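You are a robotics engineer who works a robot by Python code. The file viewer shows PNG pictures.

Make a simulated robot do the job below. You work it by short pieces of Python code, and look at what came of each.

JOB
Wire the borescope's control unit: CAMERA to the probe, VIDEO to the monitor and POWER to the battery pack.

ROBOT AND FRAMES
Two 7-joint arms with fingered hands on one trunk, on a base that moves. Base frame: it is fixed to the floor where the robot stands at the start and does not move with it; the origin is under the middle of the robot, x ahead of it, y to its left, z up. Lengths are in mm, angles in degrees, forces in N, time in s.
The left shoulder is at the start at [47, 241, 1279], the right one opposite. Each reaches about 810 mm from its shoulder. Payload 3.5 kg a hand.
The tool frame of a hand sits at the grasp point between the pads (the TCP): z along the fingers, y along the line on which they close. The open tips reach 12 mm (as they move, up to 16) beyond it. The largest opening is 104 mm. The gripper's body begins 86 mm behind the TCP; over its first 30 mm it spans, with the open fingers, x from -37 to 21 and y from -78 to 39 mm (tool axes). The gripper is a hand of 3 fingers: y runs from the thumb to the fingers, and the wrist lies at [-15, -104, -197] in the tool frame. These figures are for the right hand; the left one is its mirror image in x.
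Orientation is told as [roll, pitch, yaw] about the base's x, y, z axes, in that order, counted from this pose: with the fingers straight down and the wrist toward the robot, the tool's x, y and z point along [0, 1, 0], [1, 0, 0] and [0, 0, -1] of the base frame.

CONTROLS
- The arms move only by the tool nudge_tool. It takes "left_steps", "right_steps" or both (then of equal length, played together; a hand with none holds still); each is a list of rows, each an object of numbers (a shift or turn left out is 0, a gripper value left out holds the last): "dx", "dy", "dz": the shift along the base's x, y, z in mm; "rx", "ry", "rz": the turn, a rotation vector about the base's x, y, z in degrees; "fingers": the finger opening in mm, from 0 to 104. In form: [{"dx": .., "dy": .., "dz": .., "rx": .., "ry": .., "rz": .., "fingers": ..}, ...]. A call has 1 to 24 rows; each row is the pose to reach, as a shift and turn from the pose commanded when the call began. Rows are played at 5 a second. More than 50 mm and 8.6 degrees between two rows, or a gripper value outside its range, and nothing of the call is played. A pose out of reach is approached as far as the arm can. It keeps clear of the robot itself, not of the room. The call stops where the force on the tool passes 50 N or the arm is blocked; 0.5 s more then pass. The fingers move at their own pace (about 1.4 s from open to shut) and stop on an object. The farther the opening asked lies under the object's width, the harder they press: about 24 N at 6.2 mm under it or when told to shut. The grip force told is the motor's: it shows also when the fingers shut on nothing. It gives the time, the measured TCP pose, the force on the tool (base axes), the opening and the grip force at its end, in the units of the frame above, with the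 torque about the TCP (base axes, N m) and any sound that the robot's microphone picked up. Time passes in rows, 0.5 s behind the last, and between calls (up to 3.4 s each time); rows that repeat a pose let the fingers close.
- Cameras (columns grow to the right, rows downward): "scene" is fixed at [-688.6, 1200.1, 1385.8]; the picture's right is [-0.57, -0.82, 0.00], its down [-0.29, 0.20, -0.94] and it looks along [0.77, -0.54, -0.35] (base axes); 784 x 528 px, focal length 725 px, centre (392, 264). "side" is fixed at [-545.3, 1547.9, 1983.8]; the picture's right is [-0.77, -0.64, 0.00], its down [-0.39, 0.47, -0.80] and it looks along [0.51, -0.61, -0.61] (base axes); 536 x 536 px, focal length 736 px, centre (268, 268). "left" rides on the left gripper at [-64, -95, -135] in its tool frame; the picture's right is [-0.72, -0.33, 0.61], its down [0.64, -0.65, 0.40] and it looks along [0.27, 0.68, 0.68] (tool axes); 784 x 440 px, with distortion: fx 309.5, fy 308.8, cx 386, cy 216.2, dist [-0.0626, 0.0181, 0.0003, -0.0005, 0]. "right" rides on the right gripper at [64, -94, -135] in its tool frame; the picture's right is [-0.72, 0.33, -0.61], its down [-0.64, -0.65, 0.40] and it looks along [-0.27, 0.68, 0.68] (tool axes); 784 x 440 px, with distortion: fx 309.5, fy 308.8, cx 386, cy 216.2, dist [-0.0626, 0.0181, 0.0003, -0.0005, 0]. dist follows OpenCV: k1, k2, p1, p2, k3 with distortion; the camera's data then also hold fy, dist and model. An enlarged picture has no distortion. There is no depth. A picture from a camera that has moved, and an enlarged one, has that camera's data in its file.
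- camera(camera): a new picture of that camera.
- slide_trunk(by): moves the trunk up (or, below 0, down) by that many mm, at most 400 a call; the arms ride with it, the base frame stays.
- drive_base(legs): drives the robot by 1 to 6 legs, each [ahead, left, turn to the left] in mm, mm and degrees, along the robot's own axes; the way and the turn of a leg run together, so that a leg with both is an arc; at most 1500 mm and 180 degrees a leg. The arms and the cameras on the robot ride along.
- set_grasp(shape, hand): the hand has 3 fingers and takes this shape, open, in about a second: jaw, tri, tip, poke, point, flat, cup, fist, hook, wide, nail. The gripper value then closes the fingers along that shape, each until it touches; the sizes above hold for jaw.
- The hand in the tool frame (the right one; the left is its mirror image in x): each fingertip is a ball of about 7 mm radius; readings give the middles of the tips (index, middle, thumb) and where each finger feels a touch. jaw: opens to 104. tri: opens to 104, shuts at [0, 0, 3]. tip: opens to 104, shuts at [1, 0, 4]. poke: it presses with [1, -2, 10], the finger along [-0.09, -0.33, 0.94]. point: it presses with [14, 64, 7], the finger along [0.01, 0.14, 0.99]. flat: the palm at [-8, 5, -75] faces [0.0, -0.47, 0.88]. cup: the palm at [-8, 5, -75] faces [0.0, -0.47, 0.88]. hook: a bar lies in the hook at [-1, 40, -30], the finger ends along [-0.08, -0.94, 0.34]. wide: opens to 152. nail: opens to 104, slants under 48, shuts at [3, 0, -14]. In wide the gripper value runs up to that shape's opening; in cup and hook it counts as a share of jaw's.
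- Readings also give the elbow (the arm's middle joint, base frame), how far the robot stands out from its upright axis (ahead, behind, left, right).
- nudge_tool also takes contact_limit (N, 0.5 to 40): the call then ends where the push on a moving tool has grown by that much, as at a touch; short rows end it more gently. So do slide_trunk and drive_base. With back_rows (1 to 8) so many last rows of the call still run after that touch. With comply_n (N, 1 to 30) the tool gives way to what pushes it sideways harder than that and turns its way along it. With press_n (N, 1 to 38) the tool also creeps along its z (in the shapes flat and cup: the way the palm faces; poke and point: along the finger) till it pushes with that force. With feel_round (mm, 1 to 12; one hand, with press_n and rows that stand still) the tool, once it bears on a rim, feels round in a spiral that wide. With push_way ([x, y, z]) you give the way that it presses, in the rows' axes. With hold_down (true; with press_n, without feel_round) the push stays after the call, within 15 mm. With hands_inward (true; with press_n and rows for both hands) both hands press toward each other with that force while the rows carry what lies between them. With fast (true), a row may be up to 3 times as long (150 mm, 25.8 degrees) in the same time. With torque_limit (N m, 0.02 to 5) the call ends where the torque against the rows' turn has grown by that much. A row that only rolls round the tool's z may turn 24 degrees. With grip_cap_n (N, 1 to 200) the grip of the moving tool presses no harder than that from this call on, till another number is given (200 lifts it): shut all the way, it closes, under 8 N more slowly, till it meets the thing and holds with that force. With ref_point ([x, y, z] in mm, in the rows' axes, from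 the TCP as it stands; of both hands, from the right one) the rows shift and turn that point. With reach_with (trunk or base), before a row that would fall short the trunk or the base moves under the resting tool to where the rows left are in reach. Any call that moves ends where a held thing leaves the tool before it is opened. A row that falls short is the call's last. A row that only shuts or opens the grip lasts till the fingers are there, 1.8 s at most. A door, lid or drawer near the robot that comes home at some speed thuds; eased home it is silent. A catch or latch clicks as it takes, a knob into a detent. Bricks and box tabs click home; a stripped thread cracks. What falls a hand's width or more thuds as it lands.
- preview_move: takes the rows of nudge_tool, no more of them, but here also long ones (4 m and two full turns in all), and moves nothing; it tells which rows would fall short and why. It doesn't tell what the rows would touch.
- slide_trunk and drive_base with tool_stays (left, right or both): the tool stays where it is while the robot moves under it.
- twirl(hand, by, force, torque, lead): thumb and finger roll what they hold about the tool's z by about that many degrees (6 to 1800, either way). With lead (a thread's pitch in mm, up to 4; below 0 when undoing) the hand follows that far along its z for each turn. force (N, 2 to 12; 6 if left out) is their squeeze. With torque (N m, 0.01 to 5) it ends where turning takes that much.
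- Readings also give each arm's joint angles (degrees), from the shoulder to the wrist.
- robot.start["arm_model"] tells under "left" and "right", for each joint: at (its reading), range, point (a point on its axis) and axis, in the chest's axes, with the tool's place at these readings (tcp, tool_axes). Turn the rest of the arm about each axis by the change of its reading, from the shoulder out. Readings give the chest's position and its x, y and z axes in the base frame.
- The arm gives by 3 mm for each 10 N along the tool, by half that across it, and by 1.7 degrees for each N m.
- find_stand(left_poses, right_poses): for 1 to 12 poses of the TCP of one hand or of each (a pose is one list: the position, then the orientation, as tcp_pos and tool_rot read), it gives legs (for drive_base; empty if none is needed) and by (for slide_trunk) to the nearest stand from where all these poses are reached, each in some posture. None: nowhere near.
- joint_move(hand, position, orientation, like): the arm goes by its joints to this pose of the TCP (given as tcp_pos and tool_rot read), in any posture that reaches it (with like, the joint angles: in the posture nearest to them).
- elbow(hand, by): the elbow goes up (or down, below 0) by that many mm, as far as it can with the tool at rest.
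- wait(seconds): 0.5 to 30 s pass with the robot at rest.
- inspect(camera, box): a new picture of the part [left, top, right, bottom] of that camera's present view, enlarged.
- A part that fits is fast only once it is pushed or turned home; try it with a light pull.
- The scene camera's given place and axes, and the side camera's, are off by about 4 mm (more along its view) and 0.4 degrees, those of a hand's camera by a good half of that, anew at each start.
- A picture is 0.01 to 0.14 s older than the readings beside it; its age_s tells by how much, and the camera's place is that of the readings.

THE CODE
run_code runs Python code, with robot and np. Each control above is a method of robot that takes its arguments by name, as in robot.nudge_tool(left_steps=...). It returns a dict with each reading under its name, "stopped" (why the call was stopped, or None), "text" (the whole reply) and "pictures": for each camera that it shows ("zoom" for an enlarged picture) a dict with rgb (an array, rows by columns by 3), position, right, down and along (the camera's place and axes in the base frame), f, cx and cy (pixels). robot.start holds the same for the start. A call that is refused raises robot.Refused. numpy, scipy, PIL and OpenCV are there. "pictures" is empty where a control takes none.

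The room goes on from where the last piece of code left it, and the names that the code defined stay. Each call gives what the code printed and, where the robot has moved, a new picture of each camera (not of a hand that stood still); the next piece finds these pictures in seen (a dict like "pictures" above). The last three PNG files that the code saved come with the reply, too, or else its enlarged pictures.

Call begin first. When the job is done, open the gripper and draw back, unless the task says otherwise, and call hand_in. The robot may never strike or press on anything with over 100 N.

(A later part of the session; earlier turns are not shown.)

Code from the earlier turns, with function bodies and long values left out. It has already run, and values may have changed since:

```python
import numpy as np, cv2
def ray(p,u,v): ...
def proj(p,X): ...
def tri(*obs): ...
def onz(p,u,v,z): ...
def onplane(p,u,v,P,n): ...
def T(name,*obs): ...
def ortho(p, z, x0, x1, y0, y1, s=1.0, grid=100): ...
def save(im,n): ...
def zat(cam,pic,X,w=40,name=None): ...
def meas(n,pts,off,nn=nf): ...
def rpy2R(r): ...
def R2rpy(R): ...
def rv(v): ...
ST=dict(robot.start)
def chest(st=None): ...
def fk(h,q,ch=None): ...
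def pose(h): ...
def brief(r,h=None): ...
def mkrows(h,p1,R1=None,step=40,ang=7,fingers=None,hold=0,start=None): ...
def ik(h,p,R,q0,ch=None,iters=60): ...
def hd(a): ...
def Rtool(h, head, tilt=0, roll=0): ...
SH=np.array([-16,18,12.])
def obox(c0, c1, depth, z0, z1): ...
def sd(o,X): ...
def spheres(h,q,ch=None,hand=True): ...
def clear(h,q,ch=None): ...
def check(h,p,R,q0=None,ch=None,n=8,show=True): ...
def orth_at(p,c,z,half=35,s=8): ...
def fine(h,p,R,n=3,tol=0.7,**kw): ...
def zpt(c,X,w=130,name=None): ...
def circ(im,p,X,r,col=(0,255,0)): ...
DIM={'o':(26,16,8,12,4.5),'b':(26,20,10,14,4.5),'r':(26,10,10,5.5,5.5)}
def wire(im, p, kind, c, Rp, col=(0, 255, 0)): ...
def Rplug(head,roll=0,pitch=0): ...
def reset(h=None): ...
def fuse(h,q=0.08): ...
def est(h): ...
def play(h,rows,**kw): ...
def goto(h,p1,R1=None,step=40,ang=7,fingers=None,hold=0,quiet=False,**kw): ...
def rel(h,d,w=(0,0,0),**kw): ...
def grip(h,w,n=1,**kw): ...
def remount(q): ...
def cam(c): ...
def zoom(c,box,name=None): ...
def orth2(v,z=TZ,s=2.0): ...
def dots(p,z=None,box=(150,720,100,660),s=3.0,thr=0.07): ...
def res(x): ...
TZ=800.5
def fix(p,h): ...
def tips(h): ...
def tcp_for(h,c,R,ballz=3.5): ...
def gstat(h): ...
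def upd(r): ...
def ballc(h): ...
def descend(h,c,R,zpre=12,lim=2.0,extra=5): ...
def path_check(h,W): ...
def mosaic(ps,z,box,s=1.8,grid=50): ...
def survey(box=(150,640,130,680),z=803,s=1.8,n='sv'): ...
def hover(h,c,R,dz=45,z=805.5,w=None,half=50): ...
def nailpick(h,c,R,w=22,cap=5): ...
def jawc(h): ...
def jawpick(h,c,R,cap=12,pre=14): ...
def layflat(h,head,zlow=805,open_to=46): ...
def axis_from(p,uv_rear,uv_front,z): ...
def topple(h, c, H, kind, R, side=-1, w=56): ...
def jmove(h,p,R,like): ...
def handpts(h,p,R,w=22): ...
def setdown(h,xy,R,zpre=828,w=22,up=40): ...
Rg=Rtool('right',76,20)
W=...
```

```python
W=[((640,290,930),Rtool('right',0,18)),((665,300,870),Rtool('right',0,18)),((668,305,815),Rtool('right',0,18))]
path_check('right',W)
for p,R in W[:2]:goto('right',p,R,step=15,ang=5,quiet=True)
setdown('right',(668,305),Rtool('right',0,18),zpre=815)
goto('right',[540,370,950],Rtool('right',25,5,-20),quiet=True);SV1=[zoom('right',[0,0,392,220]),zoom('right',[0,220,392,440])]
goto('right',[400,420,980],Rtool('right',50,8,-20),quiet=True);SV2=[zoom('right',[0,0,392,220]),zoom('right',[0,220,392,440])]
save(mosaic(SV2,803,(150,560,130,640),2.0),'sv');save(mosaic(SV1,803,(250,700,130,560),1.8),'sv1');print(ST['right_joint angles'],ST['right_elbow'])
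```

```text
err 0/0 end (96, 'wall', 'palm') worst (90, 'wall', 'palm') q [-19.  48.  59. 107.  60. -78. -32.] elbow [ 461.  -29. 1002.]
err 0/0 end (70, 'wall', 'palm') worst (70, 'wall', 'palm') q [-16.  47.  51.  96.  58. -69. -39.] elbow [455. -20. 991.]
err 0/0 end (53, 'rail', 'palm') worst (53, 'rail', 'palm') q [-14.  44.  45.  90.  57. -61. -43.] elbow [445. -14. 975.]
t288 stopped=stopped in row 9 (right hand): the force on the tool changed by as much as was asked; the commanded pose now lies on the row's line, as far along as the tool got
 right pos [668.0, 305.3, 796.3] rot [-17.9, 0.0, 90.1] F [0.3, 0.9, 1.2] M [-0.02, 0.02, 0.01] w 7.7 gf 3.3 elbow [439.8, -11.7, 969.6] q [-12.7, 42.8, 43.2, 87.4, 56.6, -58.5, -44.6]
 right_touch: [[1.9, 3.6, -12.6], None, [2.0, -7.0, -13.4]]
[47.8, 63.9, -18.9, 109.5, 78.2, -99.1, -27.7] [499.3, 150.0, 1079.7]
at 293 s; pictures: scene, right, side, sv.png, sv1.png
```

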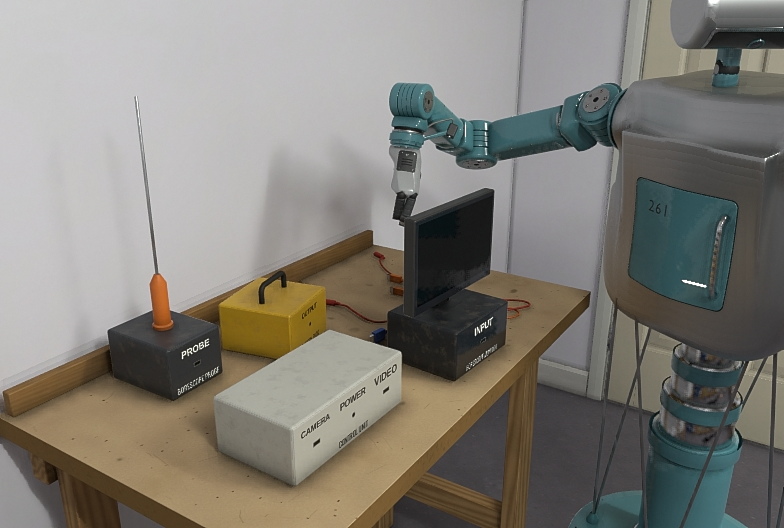

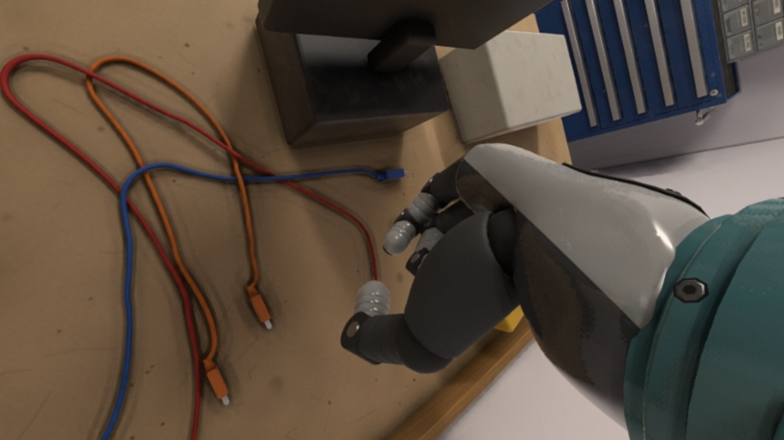

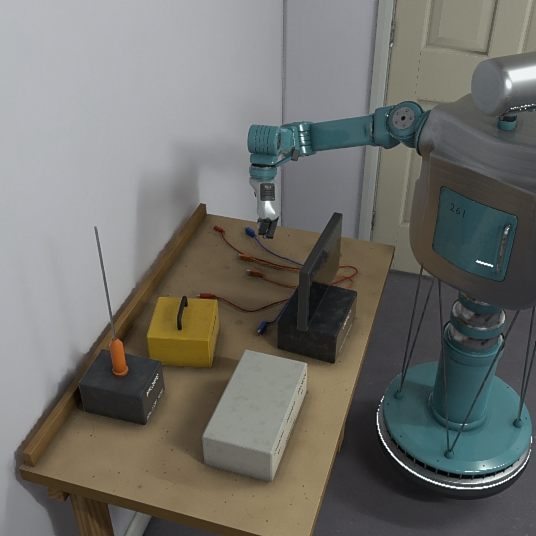

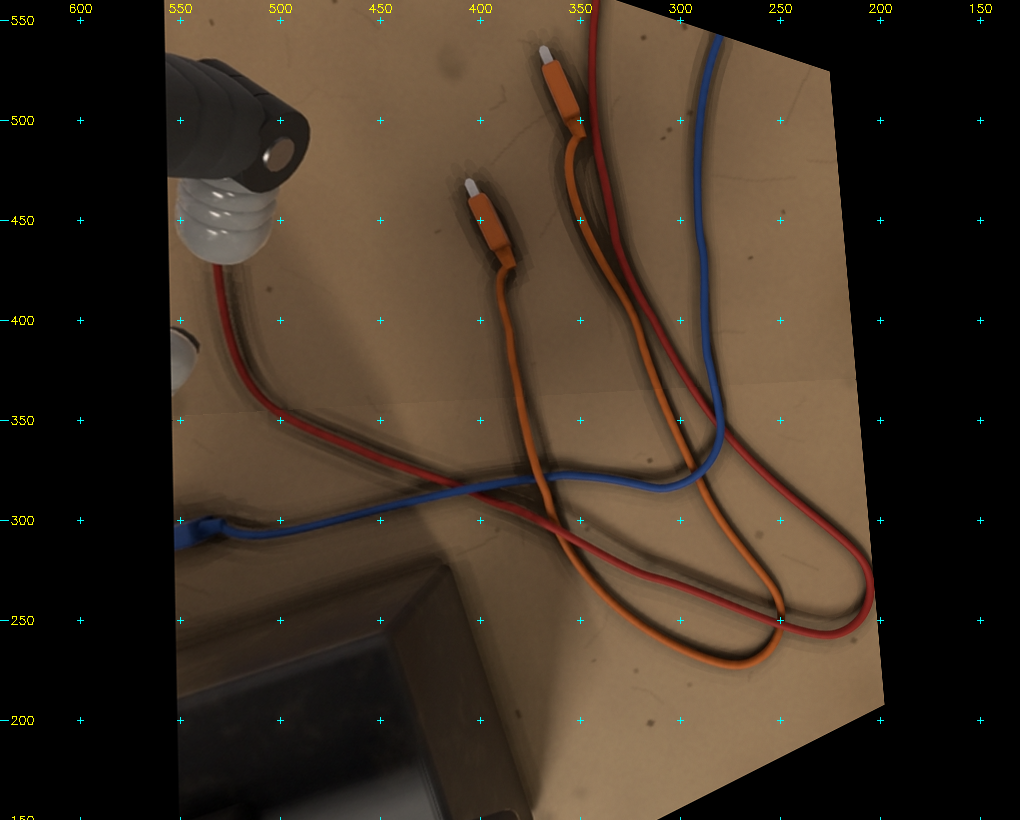

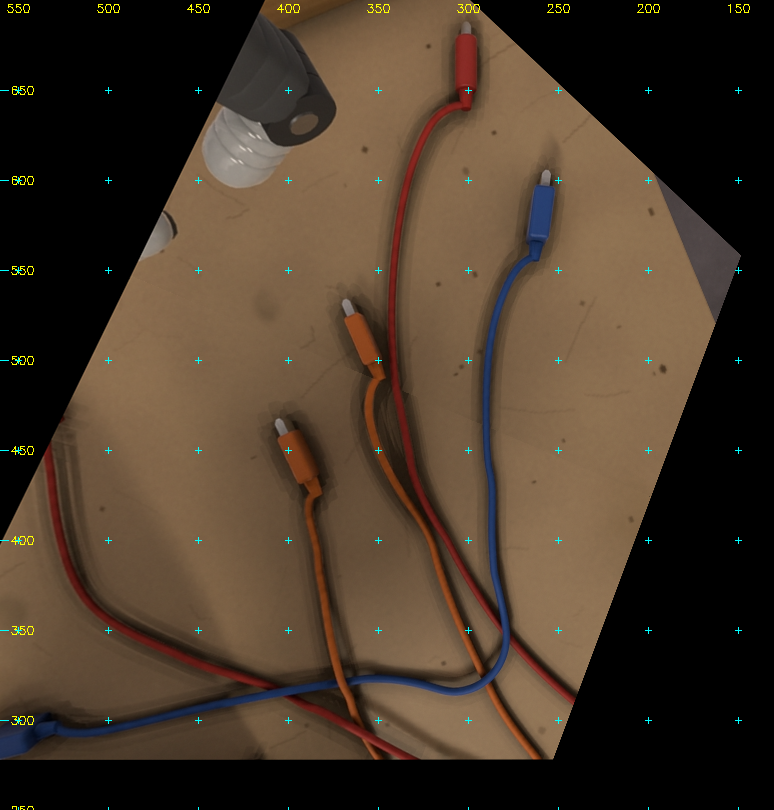

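```python
goto('right',[440,400,880],Rtool('right',35,5),quiet=True)
r=brief(robot.slide_trunk(by=110),'right');reset();print(r['chest position'])
Rg=Rtool('right',26,0)
grip('right',40,2)
H1=hover('right',(447,393),Rg,z=816.5,dz=35)
print(ST['right_joint angles'],ST['right_elbow'],ST['right_fingertips'])
```

```text
t297 stopped=None
 right pos [441.5, 401.6, 988.0] rot [-5.1, 0.0, 124.8] F [-0.1, -0.2, 0.5] M [-0.02, 0.0, 0.03] w 22.7 gf 0.1 elbow [497.6, 35.9, 1156.1] q [1.7, 64.4, 6.5, 103.1, 80.6, -64.6, -33.3]
[-17.5, 26.2, 1284.1]
err 0/0 end (91, 'table', 'palm') worst (91, 'table', 'palm') q [  2.  50.  -2.  85.  74. -52. -42.] elbow [ 456.   37. 1089.]
[1.5, 50.4, -2.1, 84.8, 75.1, -52.3, -42.3] [456.7, 36.3, 1091.1] [[1.0, 27.2, -14.0], [-9.3, -3.8, -46.8], [1.3, -27.6, -14.8]]
at 299 s; pictures: scene, right, left, side, hv.png, hv2.png
```

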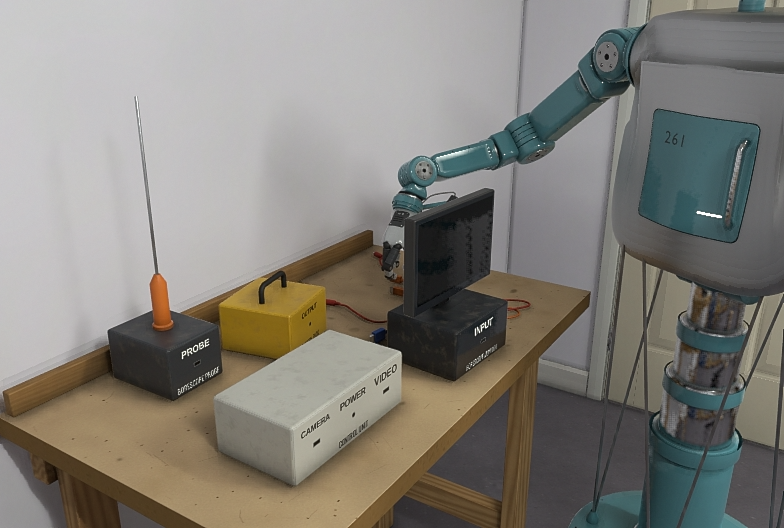

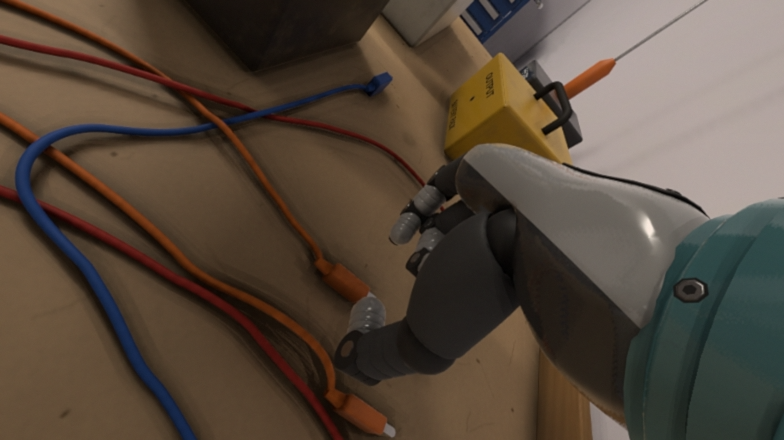

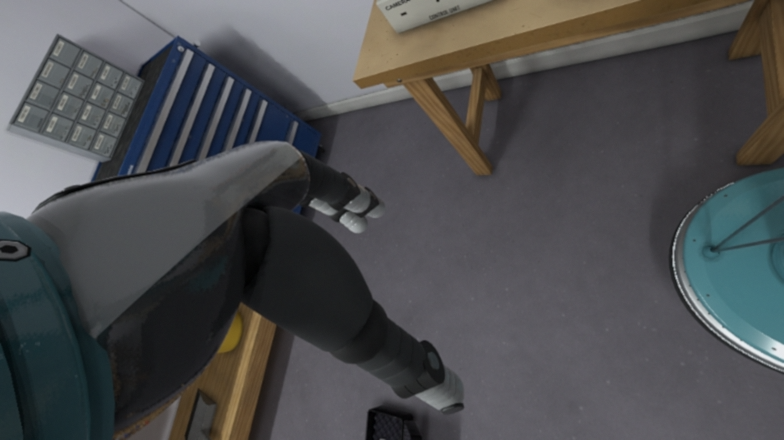

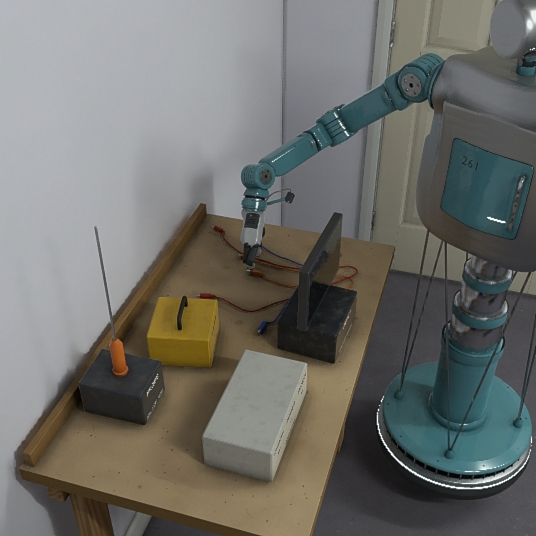

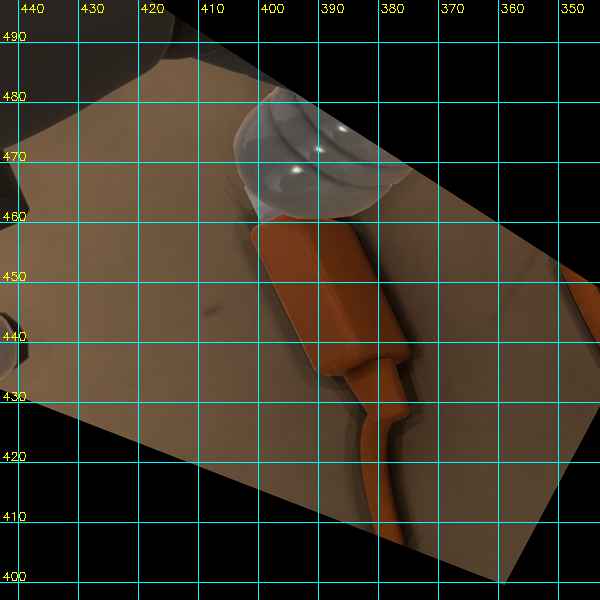

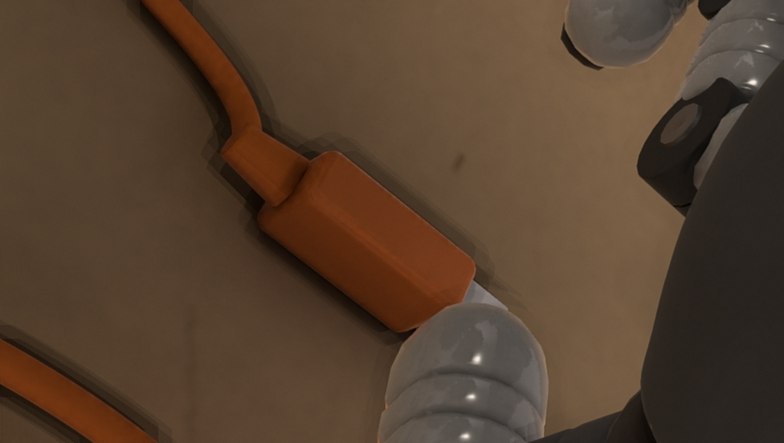

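```python
def flatpick(h,c,H,kind,R,side=-1,along=0,cap=6,look=True):
    L,W,T,_,_=DIM[kind];l=hd(H+90)*side;a_=hd(H)
    grip(h,40,2);t=np.array(ST[h+'_fingertips']);fo=R@t[0 if (side==-1)==(h=='right') else 2]
    piv=np.array([c[0],c[1],TZ])+l*T/2;a0,b0=-(T+6.5),W*0.8
    pts=[piv+l*(a0*np.cos(th)+b0*np.sin(th))+np.array([0,0,-a0*np.sin(th)+b0*np.cos(th)])-fo for th in np.radians(np.linspace(0,90,9))]
    goto(h,pts[0]-l*6+[0,0,25],R,quiet=True);goto(h,pts[0]-l*6,R,step=8,quiet=True,contact_limit=3)
    e=pts[0]-l*6-pose(h)[0];p0=est(h)[0]-0.7*e
    r=play(h,[dict(zip(['dx','dy','dz'],map(float,q-p0))) for q in pts],contact_limit=6);t0=r['t']
    cc=piv+l*W/2+a_*along;w=W+13
    tt=cc+[0,0,7.5]-R@np.array([2.3*(1 if h=='right' else -1),-0.4,-14.4])
    p=pose(h)[0];rows=[]
    for q in(p+[0,0,5],tt+[0,0,14],tt+[0,0,8],tt+[0,0,3]):rows.append(dict(zip(['dx','dy','dz'],map(float,q-p)),fingers=float(w)))
    r=play(h,rows,contact_limit=5)
    pic=zoom(h,[270,200,480,340]) if look else None
    print('stop',r['stopped'],'mid',tips(h)[[0,2]].mean(0),'want',cc)
    play(h,[{'fingers':w}]*3,press_n=3,push_way=[0,0,-1])
    r=play(h,[{'fingers':0}]*7,press_n=3,push_way=[0,0,-1],grip_cap_n=cap);print('dt',r['t']-t0);gstat(h)
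    rel(h,[0,0,24],step=8,quiet=True);gstat(h)
    return pic
Rg=Rtool('right',25,0,2)
E1=flatpick('right',(447.8,392.5),25,'o',Rg)
E2=zoom('right',[270,200,480,340])
E4=zpt('side',pose('right')[0]-SH,70)
```

```text
stop None mid [452.8 380.8 810.3] want [452.9 381.6 800.5]
dt 6.600000000000023
 grip w 3.4 gf 6.2 tips [[3.5, 7.7, -12.9], [-8.6, -2.7, -57.9], [1.6, -13.0, -14.7]] touch [[2.6, 2.5, -12.1], None, [-0.4, -7.5, -12.4]] F [1.4, -0.9, 2.8]
 grip w 3.3 gf 5.8 tips [[3.5, 7.7, -12.9], [-8.6, -2.7, -57.9], [1.6, -13.0, -14.7]] touch [[1.6, 2.5, -11.7], None, [0.6, -7.2, -12.8]] F [-0.2, -0.4, 0.0]
at 311 s; pictures: scene, right, side, 395_zoom.png, 399_zoom.png, 401_zoom.png
```

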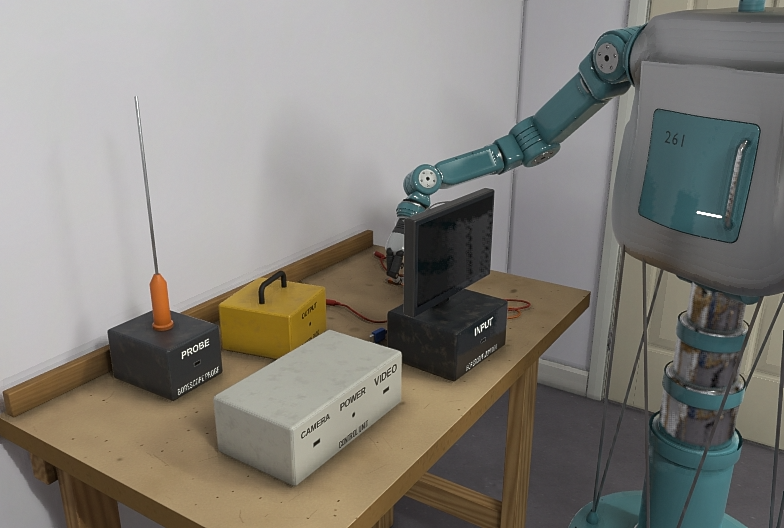

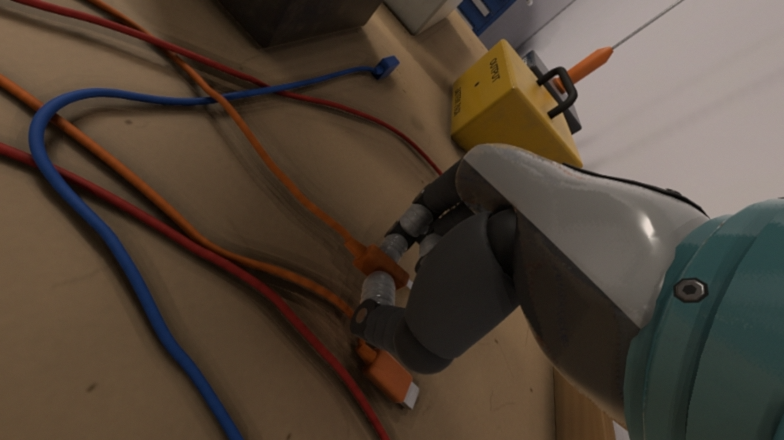

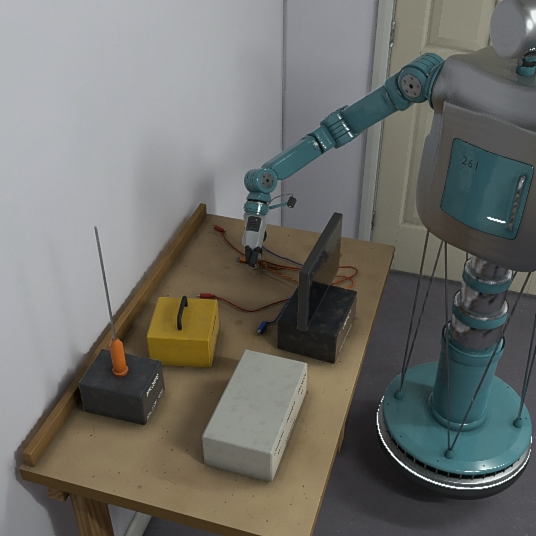

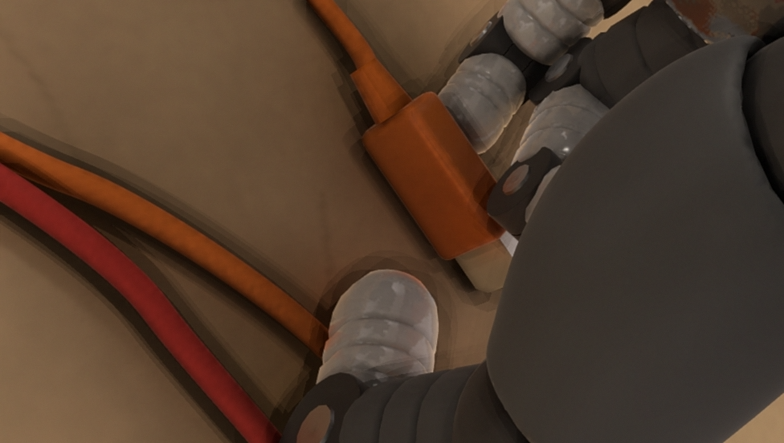

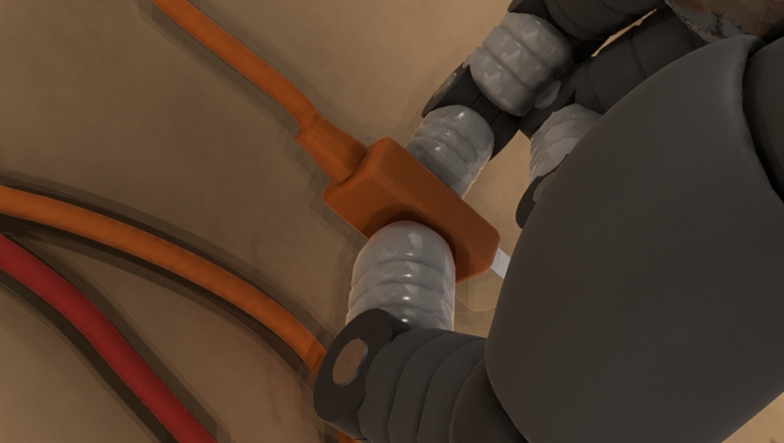

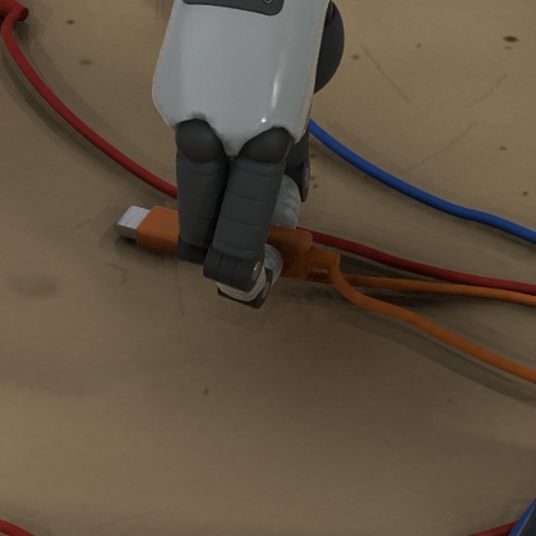

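```python
Q1=zoom('right',[300,300,500,440]);save(orth_at(Q1,(505,360),808.5,45,7),'hv')
robot.wait(seconds=10)
Q2=zoom('right',[300,300,500,440]);save(orth_at(Q2,(505,360),808.5,45,7),'hv2')
```

```text
at 321 s; pictures: scene, side, hv.png, hv2.png
```

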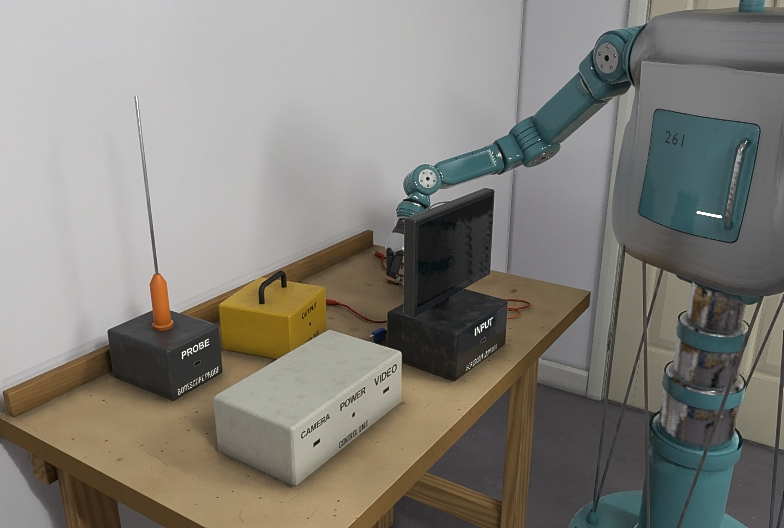

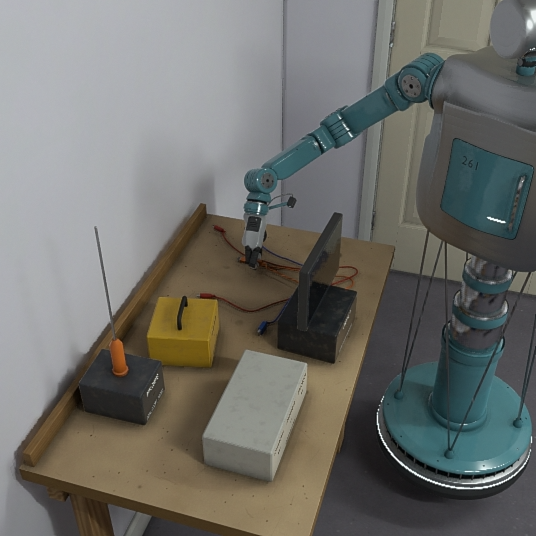

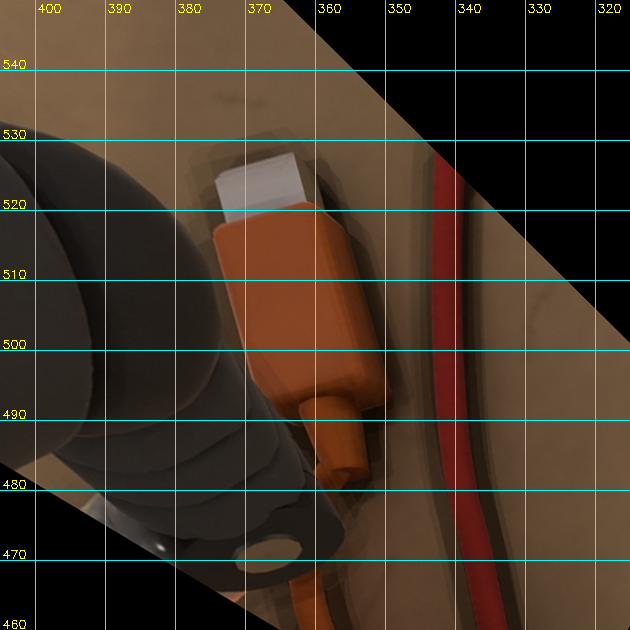

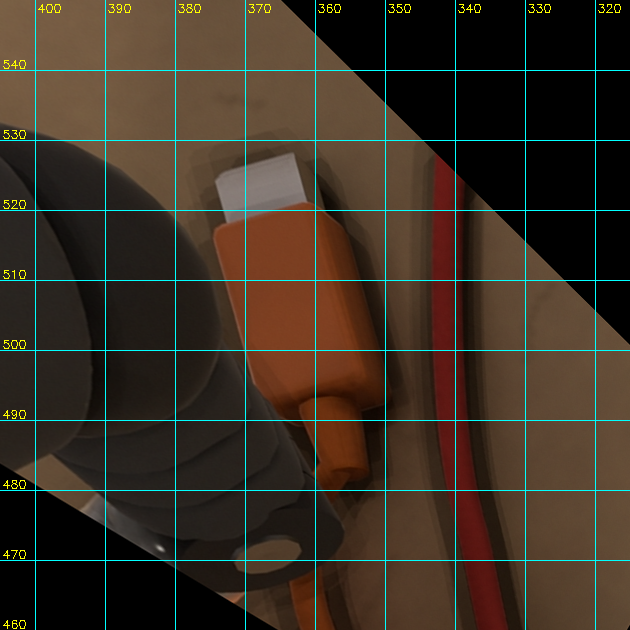

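```python
W=[((430,385,900),Rtool('right',25,0)),((350,330,920),Rtool('right',5,0)),((305,275,880),Rtool('right',-15,0)),((292,250,830),Rtool('right',-20,0))]
path_check('right',W)
for p,R in W[:3]:goto('right',p,R,step=15,ang=5,quiet=True)
gstat('right');print(ST['right_joint angles'],ST['right_elbow'])
```

```text
err 0/0 end (154, 'table', 'palm') worst (83, 'table', 'palm') q [ -5.  57.   3. 100.  73. -56. -28.] elbow [ 476.   18. 1116.]
err 0/0 end (99, 'screen', 'palm') worst (99, 'screen', 'palm') q [-20.  46.  10. 130.  38. -64.  15.] elbow [ 442.  -43. 1086.]
err 0/0 end (90, 'screen', 'palm') worst (89, 'screen', 'palm') q [-29.  26.   3. 139.   6. -70.  31.] elbow [ 351. -101. 1043.]
err 0/0 end (84, 'table', 'palm') worst (84, 'table', 'palm') q [-34.  19.  -1. 133.  -6. -61.  34.] elbow [ 310. -130. 1042.]
 grip w 3.3 gf 6.5 tips [[3.5, 7.7, -12.9], [-8.6, -2.7, -57.9], [1.6, -13.0, -14.7]] touch [[2.2, 2.3, -11.4], None, [1.2, -7.0, -13.1]] F [-0.6, -0.2, 0.0]
[-29.2, 26.3, 3.0, 138.9, 5.8, -70.3, 30.4] [349.4, -106.0, 1045.8]
at 327 s; pictures: scene, right, side
```

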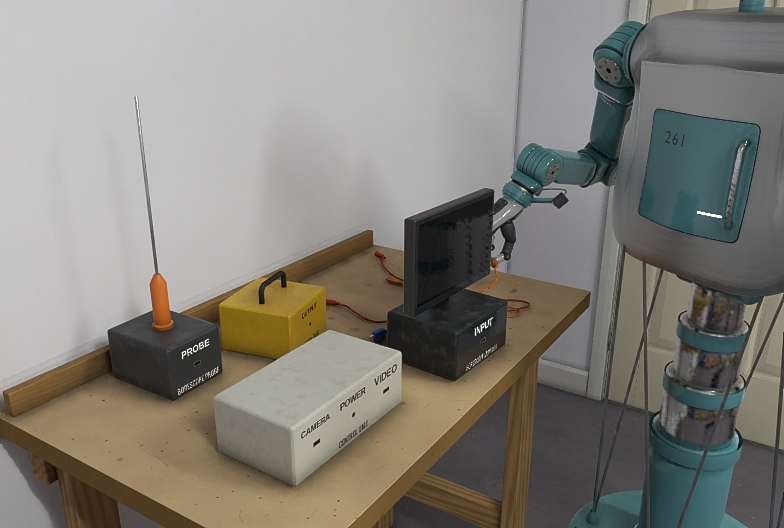

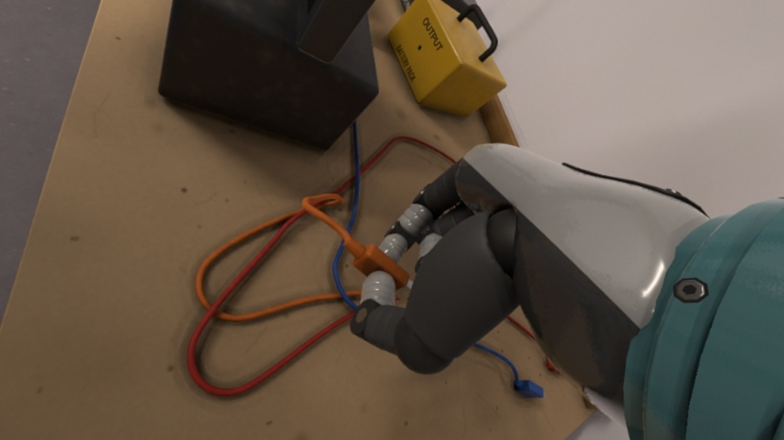

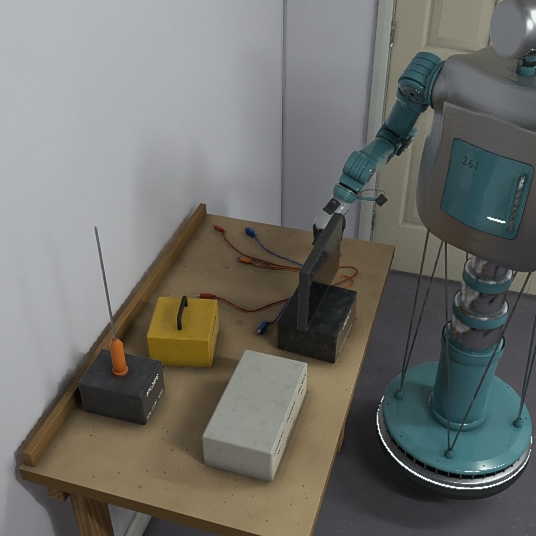

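```python
R_=Rtool('right',-30,0)
path_check('right',[((282,238,830),R_)])
goto('right',[282,238,840],R_,step=12,ang=5,quiet=True)
setdown('right',(280,238),R_,zpre=815,w=22,up=30)
goto('right',[340,300,930],Rtool('right',20,0,-15),quiet=True)
SV=survey(box=(150,420,130,450),s=2.6);print(ST['right_joint angles'])
```

```text
err 0/0 end (84, 'table', 'palm') worst (84, 'table', 'palm') q [-35.  11.  -3. 134. -16. -64.  40.] elbow [ 267. -139. 1037.]
t331 stopped=stopped in row 9 (right hand): the force on the tool changed by as much as was asked; the commanded pose now lies on the row's line, as far along as the tool got
 right pos [279.4, 237.6, 796.0] rot [0.0, 0.0, 60.0] F [0.7, -1.0, 0.7] M [-0.01, -0.01, -0.03] w 3.3 gf 5.9 elbow [274.7, -133.2, 1035.0] q [-34.2, 12.8, -5.6, 126.8, -19.2, -59.3, 46.0]
 right_touch: [[2.0, 2.6, -11.0], None, [0.6, -7.2, -12.0]]
[-10.2, 54.8, 3.7, 128.7, 53.1, -79.2, 5.6]
at 336 s; pictures: scene, right, side, sv.png
```

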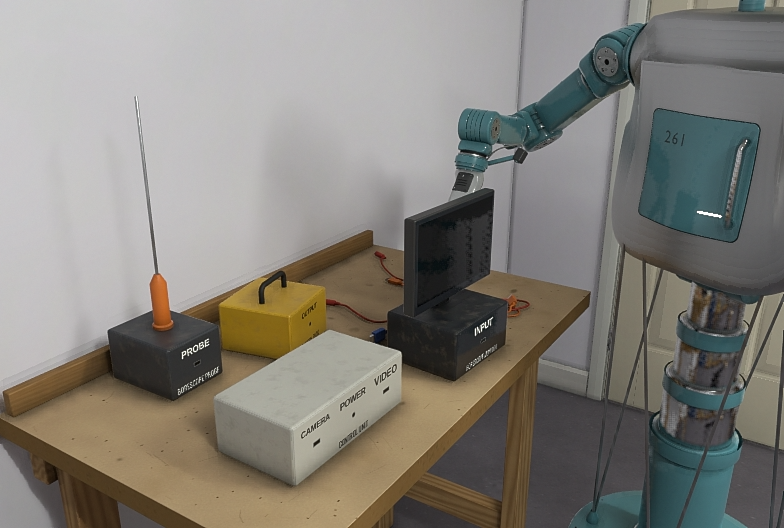

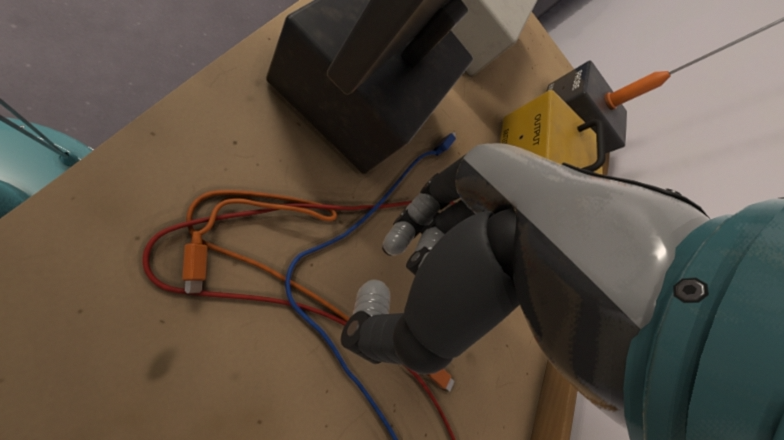

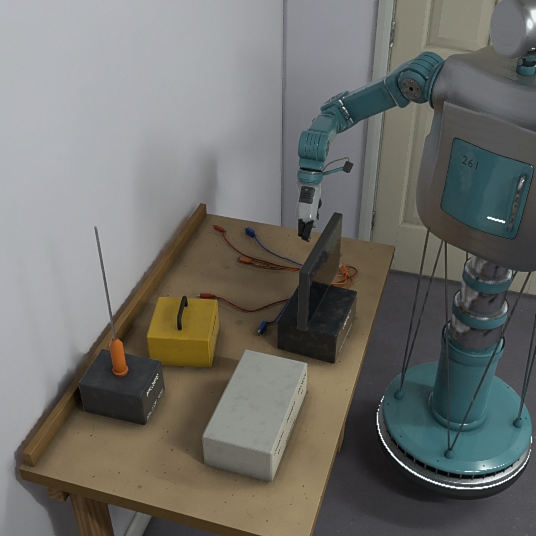

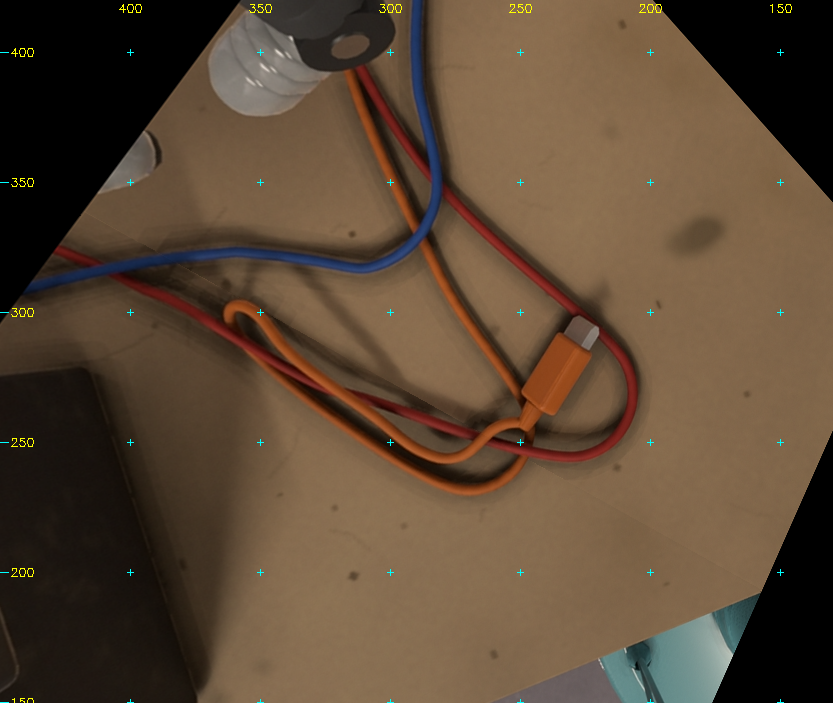

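```python
goto('right',[420,450,990],Rtool('right',60,10,-10),quiet=True)
r=brief(robot.slide_trunk(by=-85),'right');reset();print(r['chest position'])
upd(robot.set_grasp(shape='jaw',hand='right'));grip('right',22,2)
Rg=Rtool('right',100,16)
t=np.array([291,550,813.5])-Rg@jawc('right');check('right',t,Rg);print(handpts('right',t,Rg))
H1=hover('right',(295,550),Rg,z=820.5,dz=70)
```

```text
t339 stopped=None
 right pos [421.3, 449.6, 905.6] rot [-10.0, 9.9, 149.9] F [0.4, 0.7, 0.6] M [0.02, 0.01, 0.0] w 21.3 gf 0.0 elbow [487.3, 123.9, 1063.0] q [31.5, 59.2, -14.1, 95.5, 78.5, -80.6, -54.9]
[-16.1, 46.8, 1199.4]
err 0/0 end (16, 'monb', 'palm') worst (16, 'monb', 'palm') q [  52.   31.  -30.   56.   81.  -84. -107.] elbow [ 382.  247. 1026.]
{'monb': 4, 'table': 28}
err 0/0 end (72, 'monb', 'palm') worst (72, 'monb', 'palm') q [ 57.  34. -29.  64.  83. -91. -98.] elbow [ 397.  253. 1050.]
at 345 s; pictures: scene, right, left, side, hv.png, hv2.png
```

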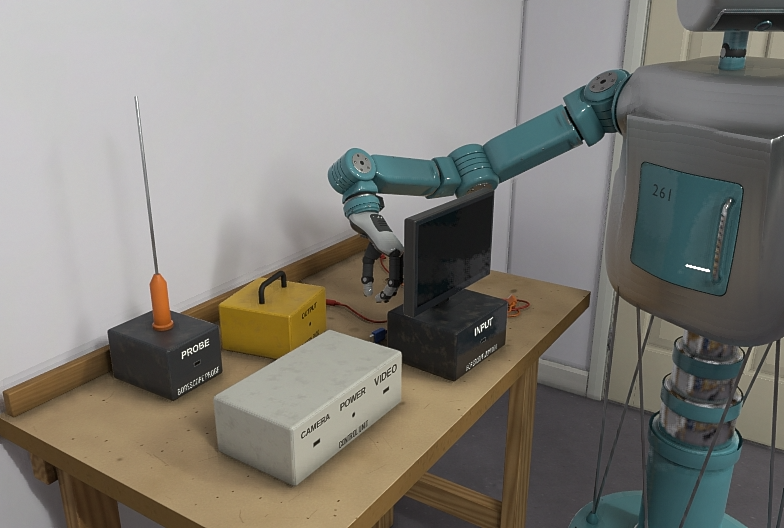

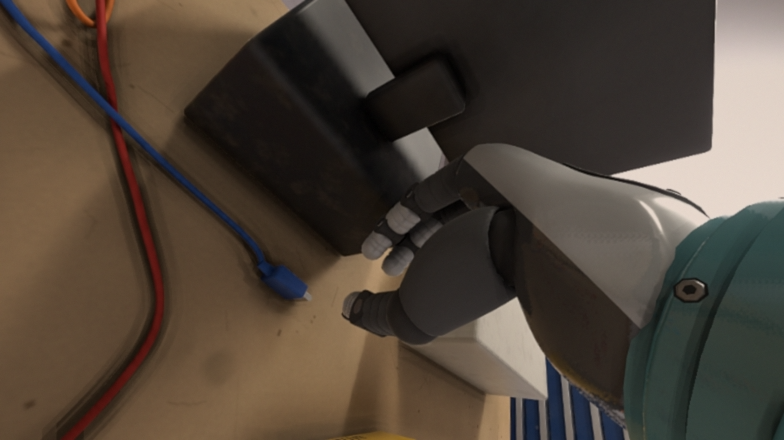

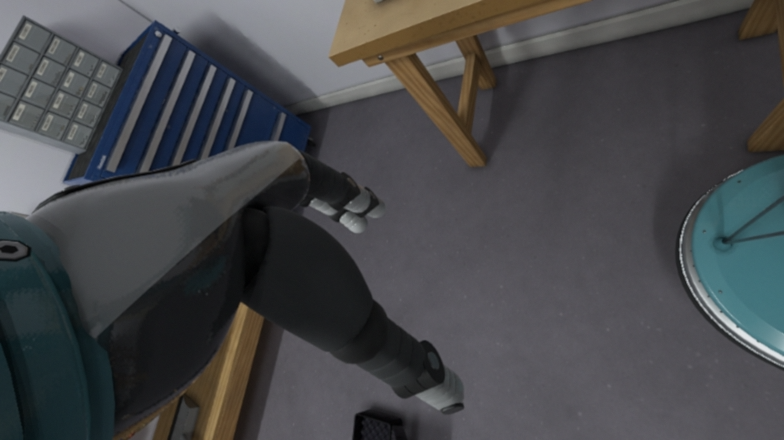

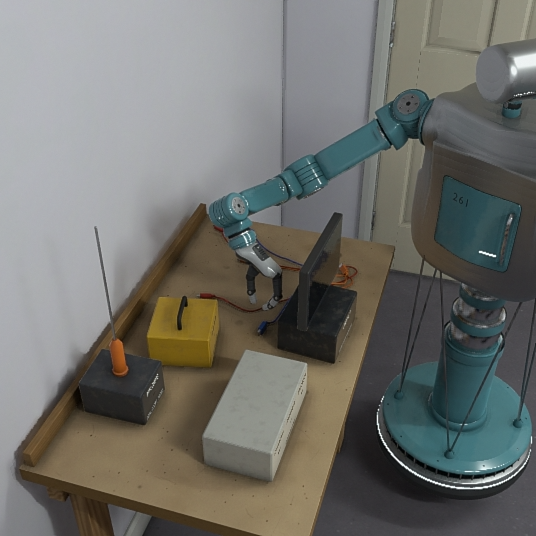

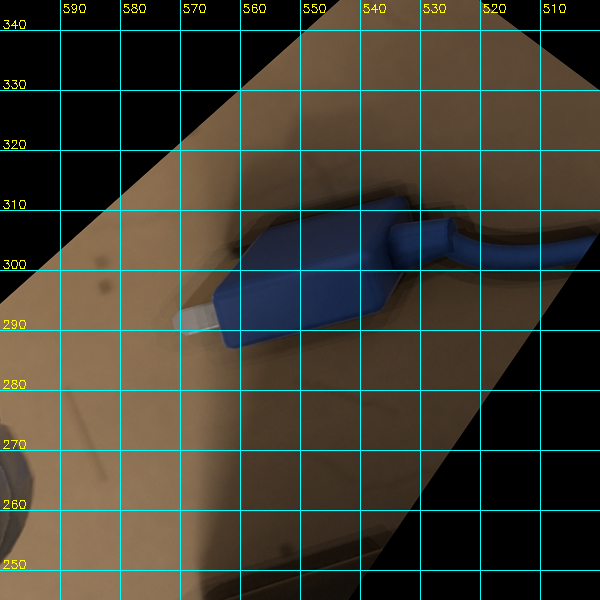

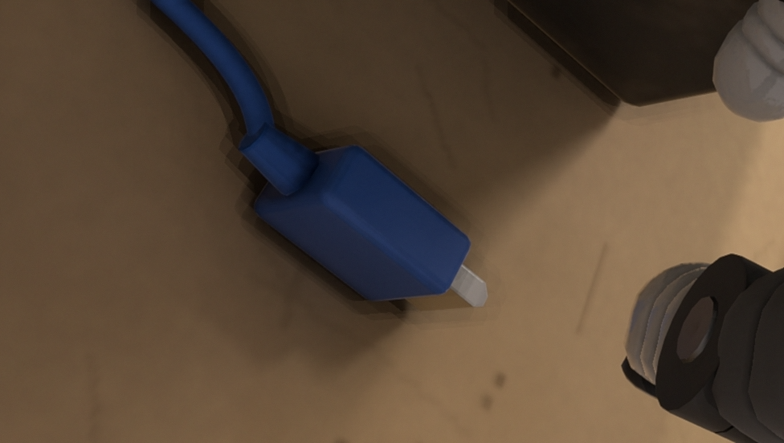

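```python
Rg=Rtool('right',103,16,6)
t=np.array([295,549.5,813.5])-Rg@jawc('right');print(handpts('right',t,Rg));grip('right',20,2)
jawpick('right',(295,549.5,813.0),Rg,cap=15)
W=[((330,530,900),Rtool('right',90,16,0)),((470,440,950),Rtool('right',50,16,-20)),((550,390,950),Rtool('right',22,18,-55)),((560,385,900),Rtool('right',22,18,-90)),((560,385,845),Rtool('right',22,18,-90))]
path_check('right',W)
```

```text
{'monb': 13, 'table': 24}
at [ 0.4 -0.6  2.2]
 grip w 8.6 gf 15.3 tips [[6.2, 10.7, 4.1], [-11.4, 11.2, 3.0], [-0.1, -9.6, 2.4]] touch [[6.0, 7.1, 2.9], [-10.6, 6.3, 2.6], [0.1, -5.0, 3.3]] F [-1.0, 0.7, -0.1]
 grip w 8.6 gf 15.4 tips [[6.2, 10.7, 4.1], [-11.4, 11.2, 3.0], [-0.1, -9.6, 2.4]] touch [[6.9, 6.9, 3.1], [-10.9, 5.9, 2.5], [-0.5, -5.3, 3.8]] F [-0.7, -0.8, -0.7]
err 0/0 end (90, 'monb', 'palm') worst (44, 'monb', 'palm') q [ 49.  41. -23.  75.  84. -88. -88.] elbow [ 426.  216. 1040.]
err 0/0 end (180, 'monb', 'palm') worst (100, 'monb', 'palm') q [ 35.  65. -15. 100.  70. -86. -45.] elbow [ 500.  122. 1091.]
err 0/0 end (144, 'wall', 'wrist') worst (144, 'wall', 'wrist') q [  57.   56.  -36.   80.   45. -114.  -35.] elbow [ 476.  188. 1096.]
err 0/0 end (64, 'table', 'palm') worst (64, 'table', 'palm') q [  72.   34.  -74.   32.   39. -110.  -48.] elbow [ 385.  286. 1091.]
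err 11/11 end (15, 'table', 'palm') worst (15, 'table', 'palm') q [ 71.  21. -72.   5.  35. -95. -54.] elbow [ 323.  311. 1074.]
at 352 s; pictures: scene, right, side
```

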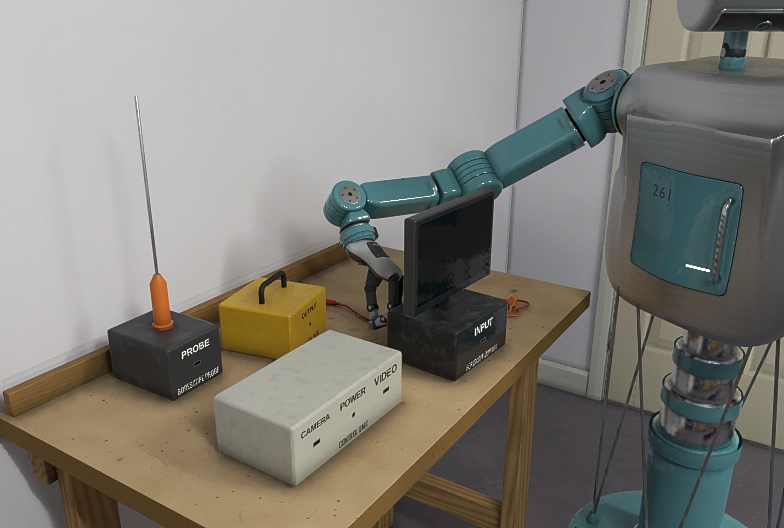

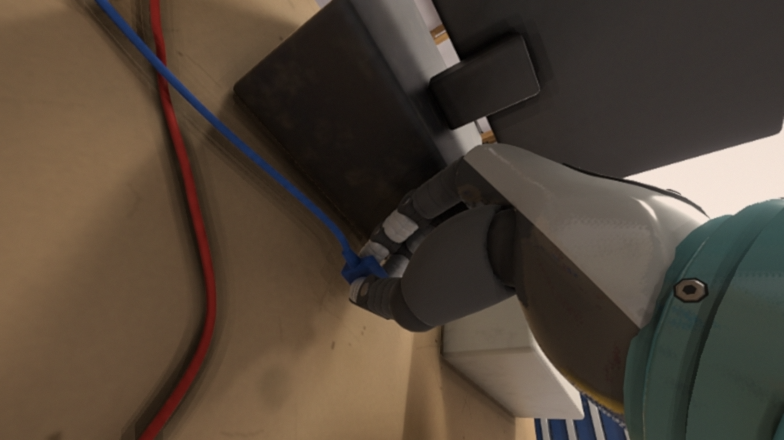

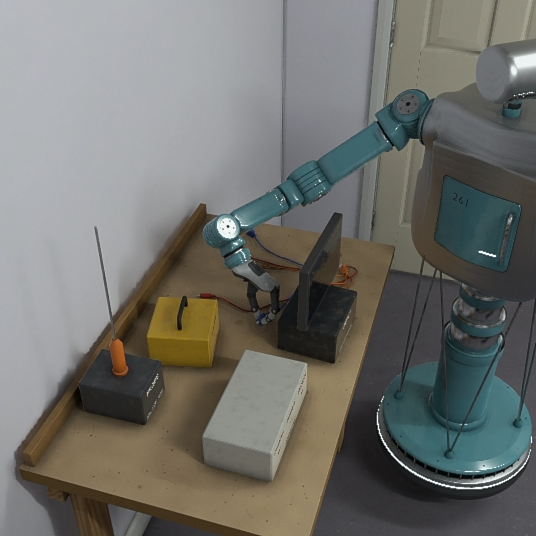

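```python
W=[((330,530,900),Rtool('right',90,16,0)),((480,470,950),Rtool('right',70,16,-30)),((560,440,920),Rtool('right',68,16,-70)),((585,440,880),Rtool('right',68,16,-90))]
path_check('right',W+[((585,440,840),Rtool('right',68,16,-90))])
for p,R in W:goto('right',p,R,step=18,ang=5,quiet=True)
gstat('right')
r=goto('right',[585,440,832],None,step=2.5,contact_limit=2.5)
G1=zpt('side',pose('right')[0]-SH+[-40,0,20],110)
G2=zpt('scene',pose('right')[0]-SH+[-40,0,20],130)
G3=zoom('right',[270,200,480,340])
```

```text
err 0/0 end (90, 'monb', 'palm') worst (44, 'monb', 'palm') q [ 49.  41. -23.  75.  84. -88. -88.] elbow [ 426.  216. 1040.]
err 0/0 end (167, 'bat', 'palm') worst (101, 'monb', 'palm') q [ 50.  58. -26.  90.  66. -94. -68.] elbow [ 484.  168. 1090.]
err 0/0 end (113, 'table', 'palm') worst (113, 'table', 'palm') q [  54.   56.  -47.   87.   33. -102.  -68.] elbow [ 471.  185. 1081.]
err 0/0 end (44, 'table', 'palm') worst (44, 'table', 'palm') q [  54.   47.  -59.   72.   15. -100.  -67.] elbow [ 441.  209. 1054.]
err 0/0 end (4, 'table', 'palm') worst (4, 'table', 'palm') q [ 52.  44. -60.  65.  14. -94. -65.] elbow [ 426.  214. 1039.]
 grip w 6.3 gf 14.9 tips [[6.2, 10.7, 4.1], [-11.0, 11.1, 4.0], [-1.5, -8.9, 3.2]] touch [[6.0, 7.1, 3.6], [-10.9, 7.2, 3.6], [-1.1, -3.5, 2.9]] F [-0.3, 0.1, 0.2]
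t362 stopped=stopped in row 15 (right hand): the force on the tool changed by as much as was asked; the commanded pose now lies on the row's line, as far along as the tool got
 right pos [583.5, 441.4, 848.3] rot [-84.9, 89.7, 89.3] F [0.5, 0.1, 0.4] M [0.0, 0.04, -0.01] w 7.1 gf 14.9 elbow [430.6, 212.9, 1043.1] q [52.4, 44.3, -60.3, 66.7, 14.1, -95.3, -65.1]
 right_touch: [[6.3, 6.2, 2.4], [-11.2, 5.9, 3.5], [0.5, -4.5, 3.2]]
at 362 s; pictures: scene, right, side, 441_zoom.png, 443_zoom.png, 444_zoom.png
```

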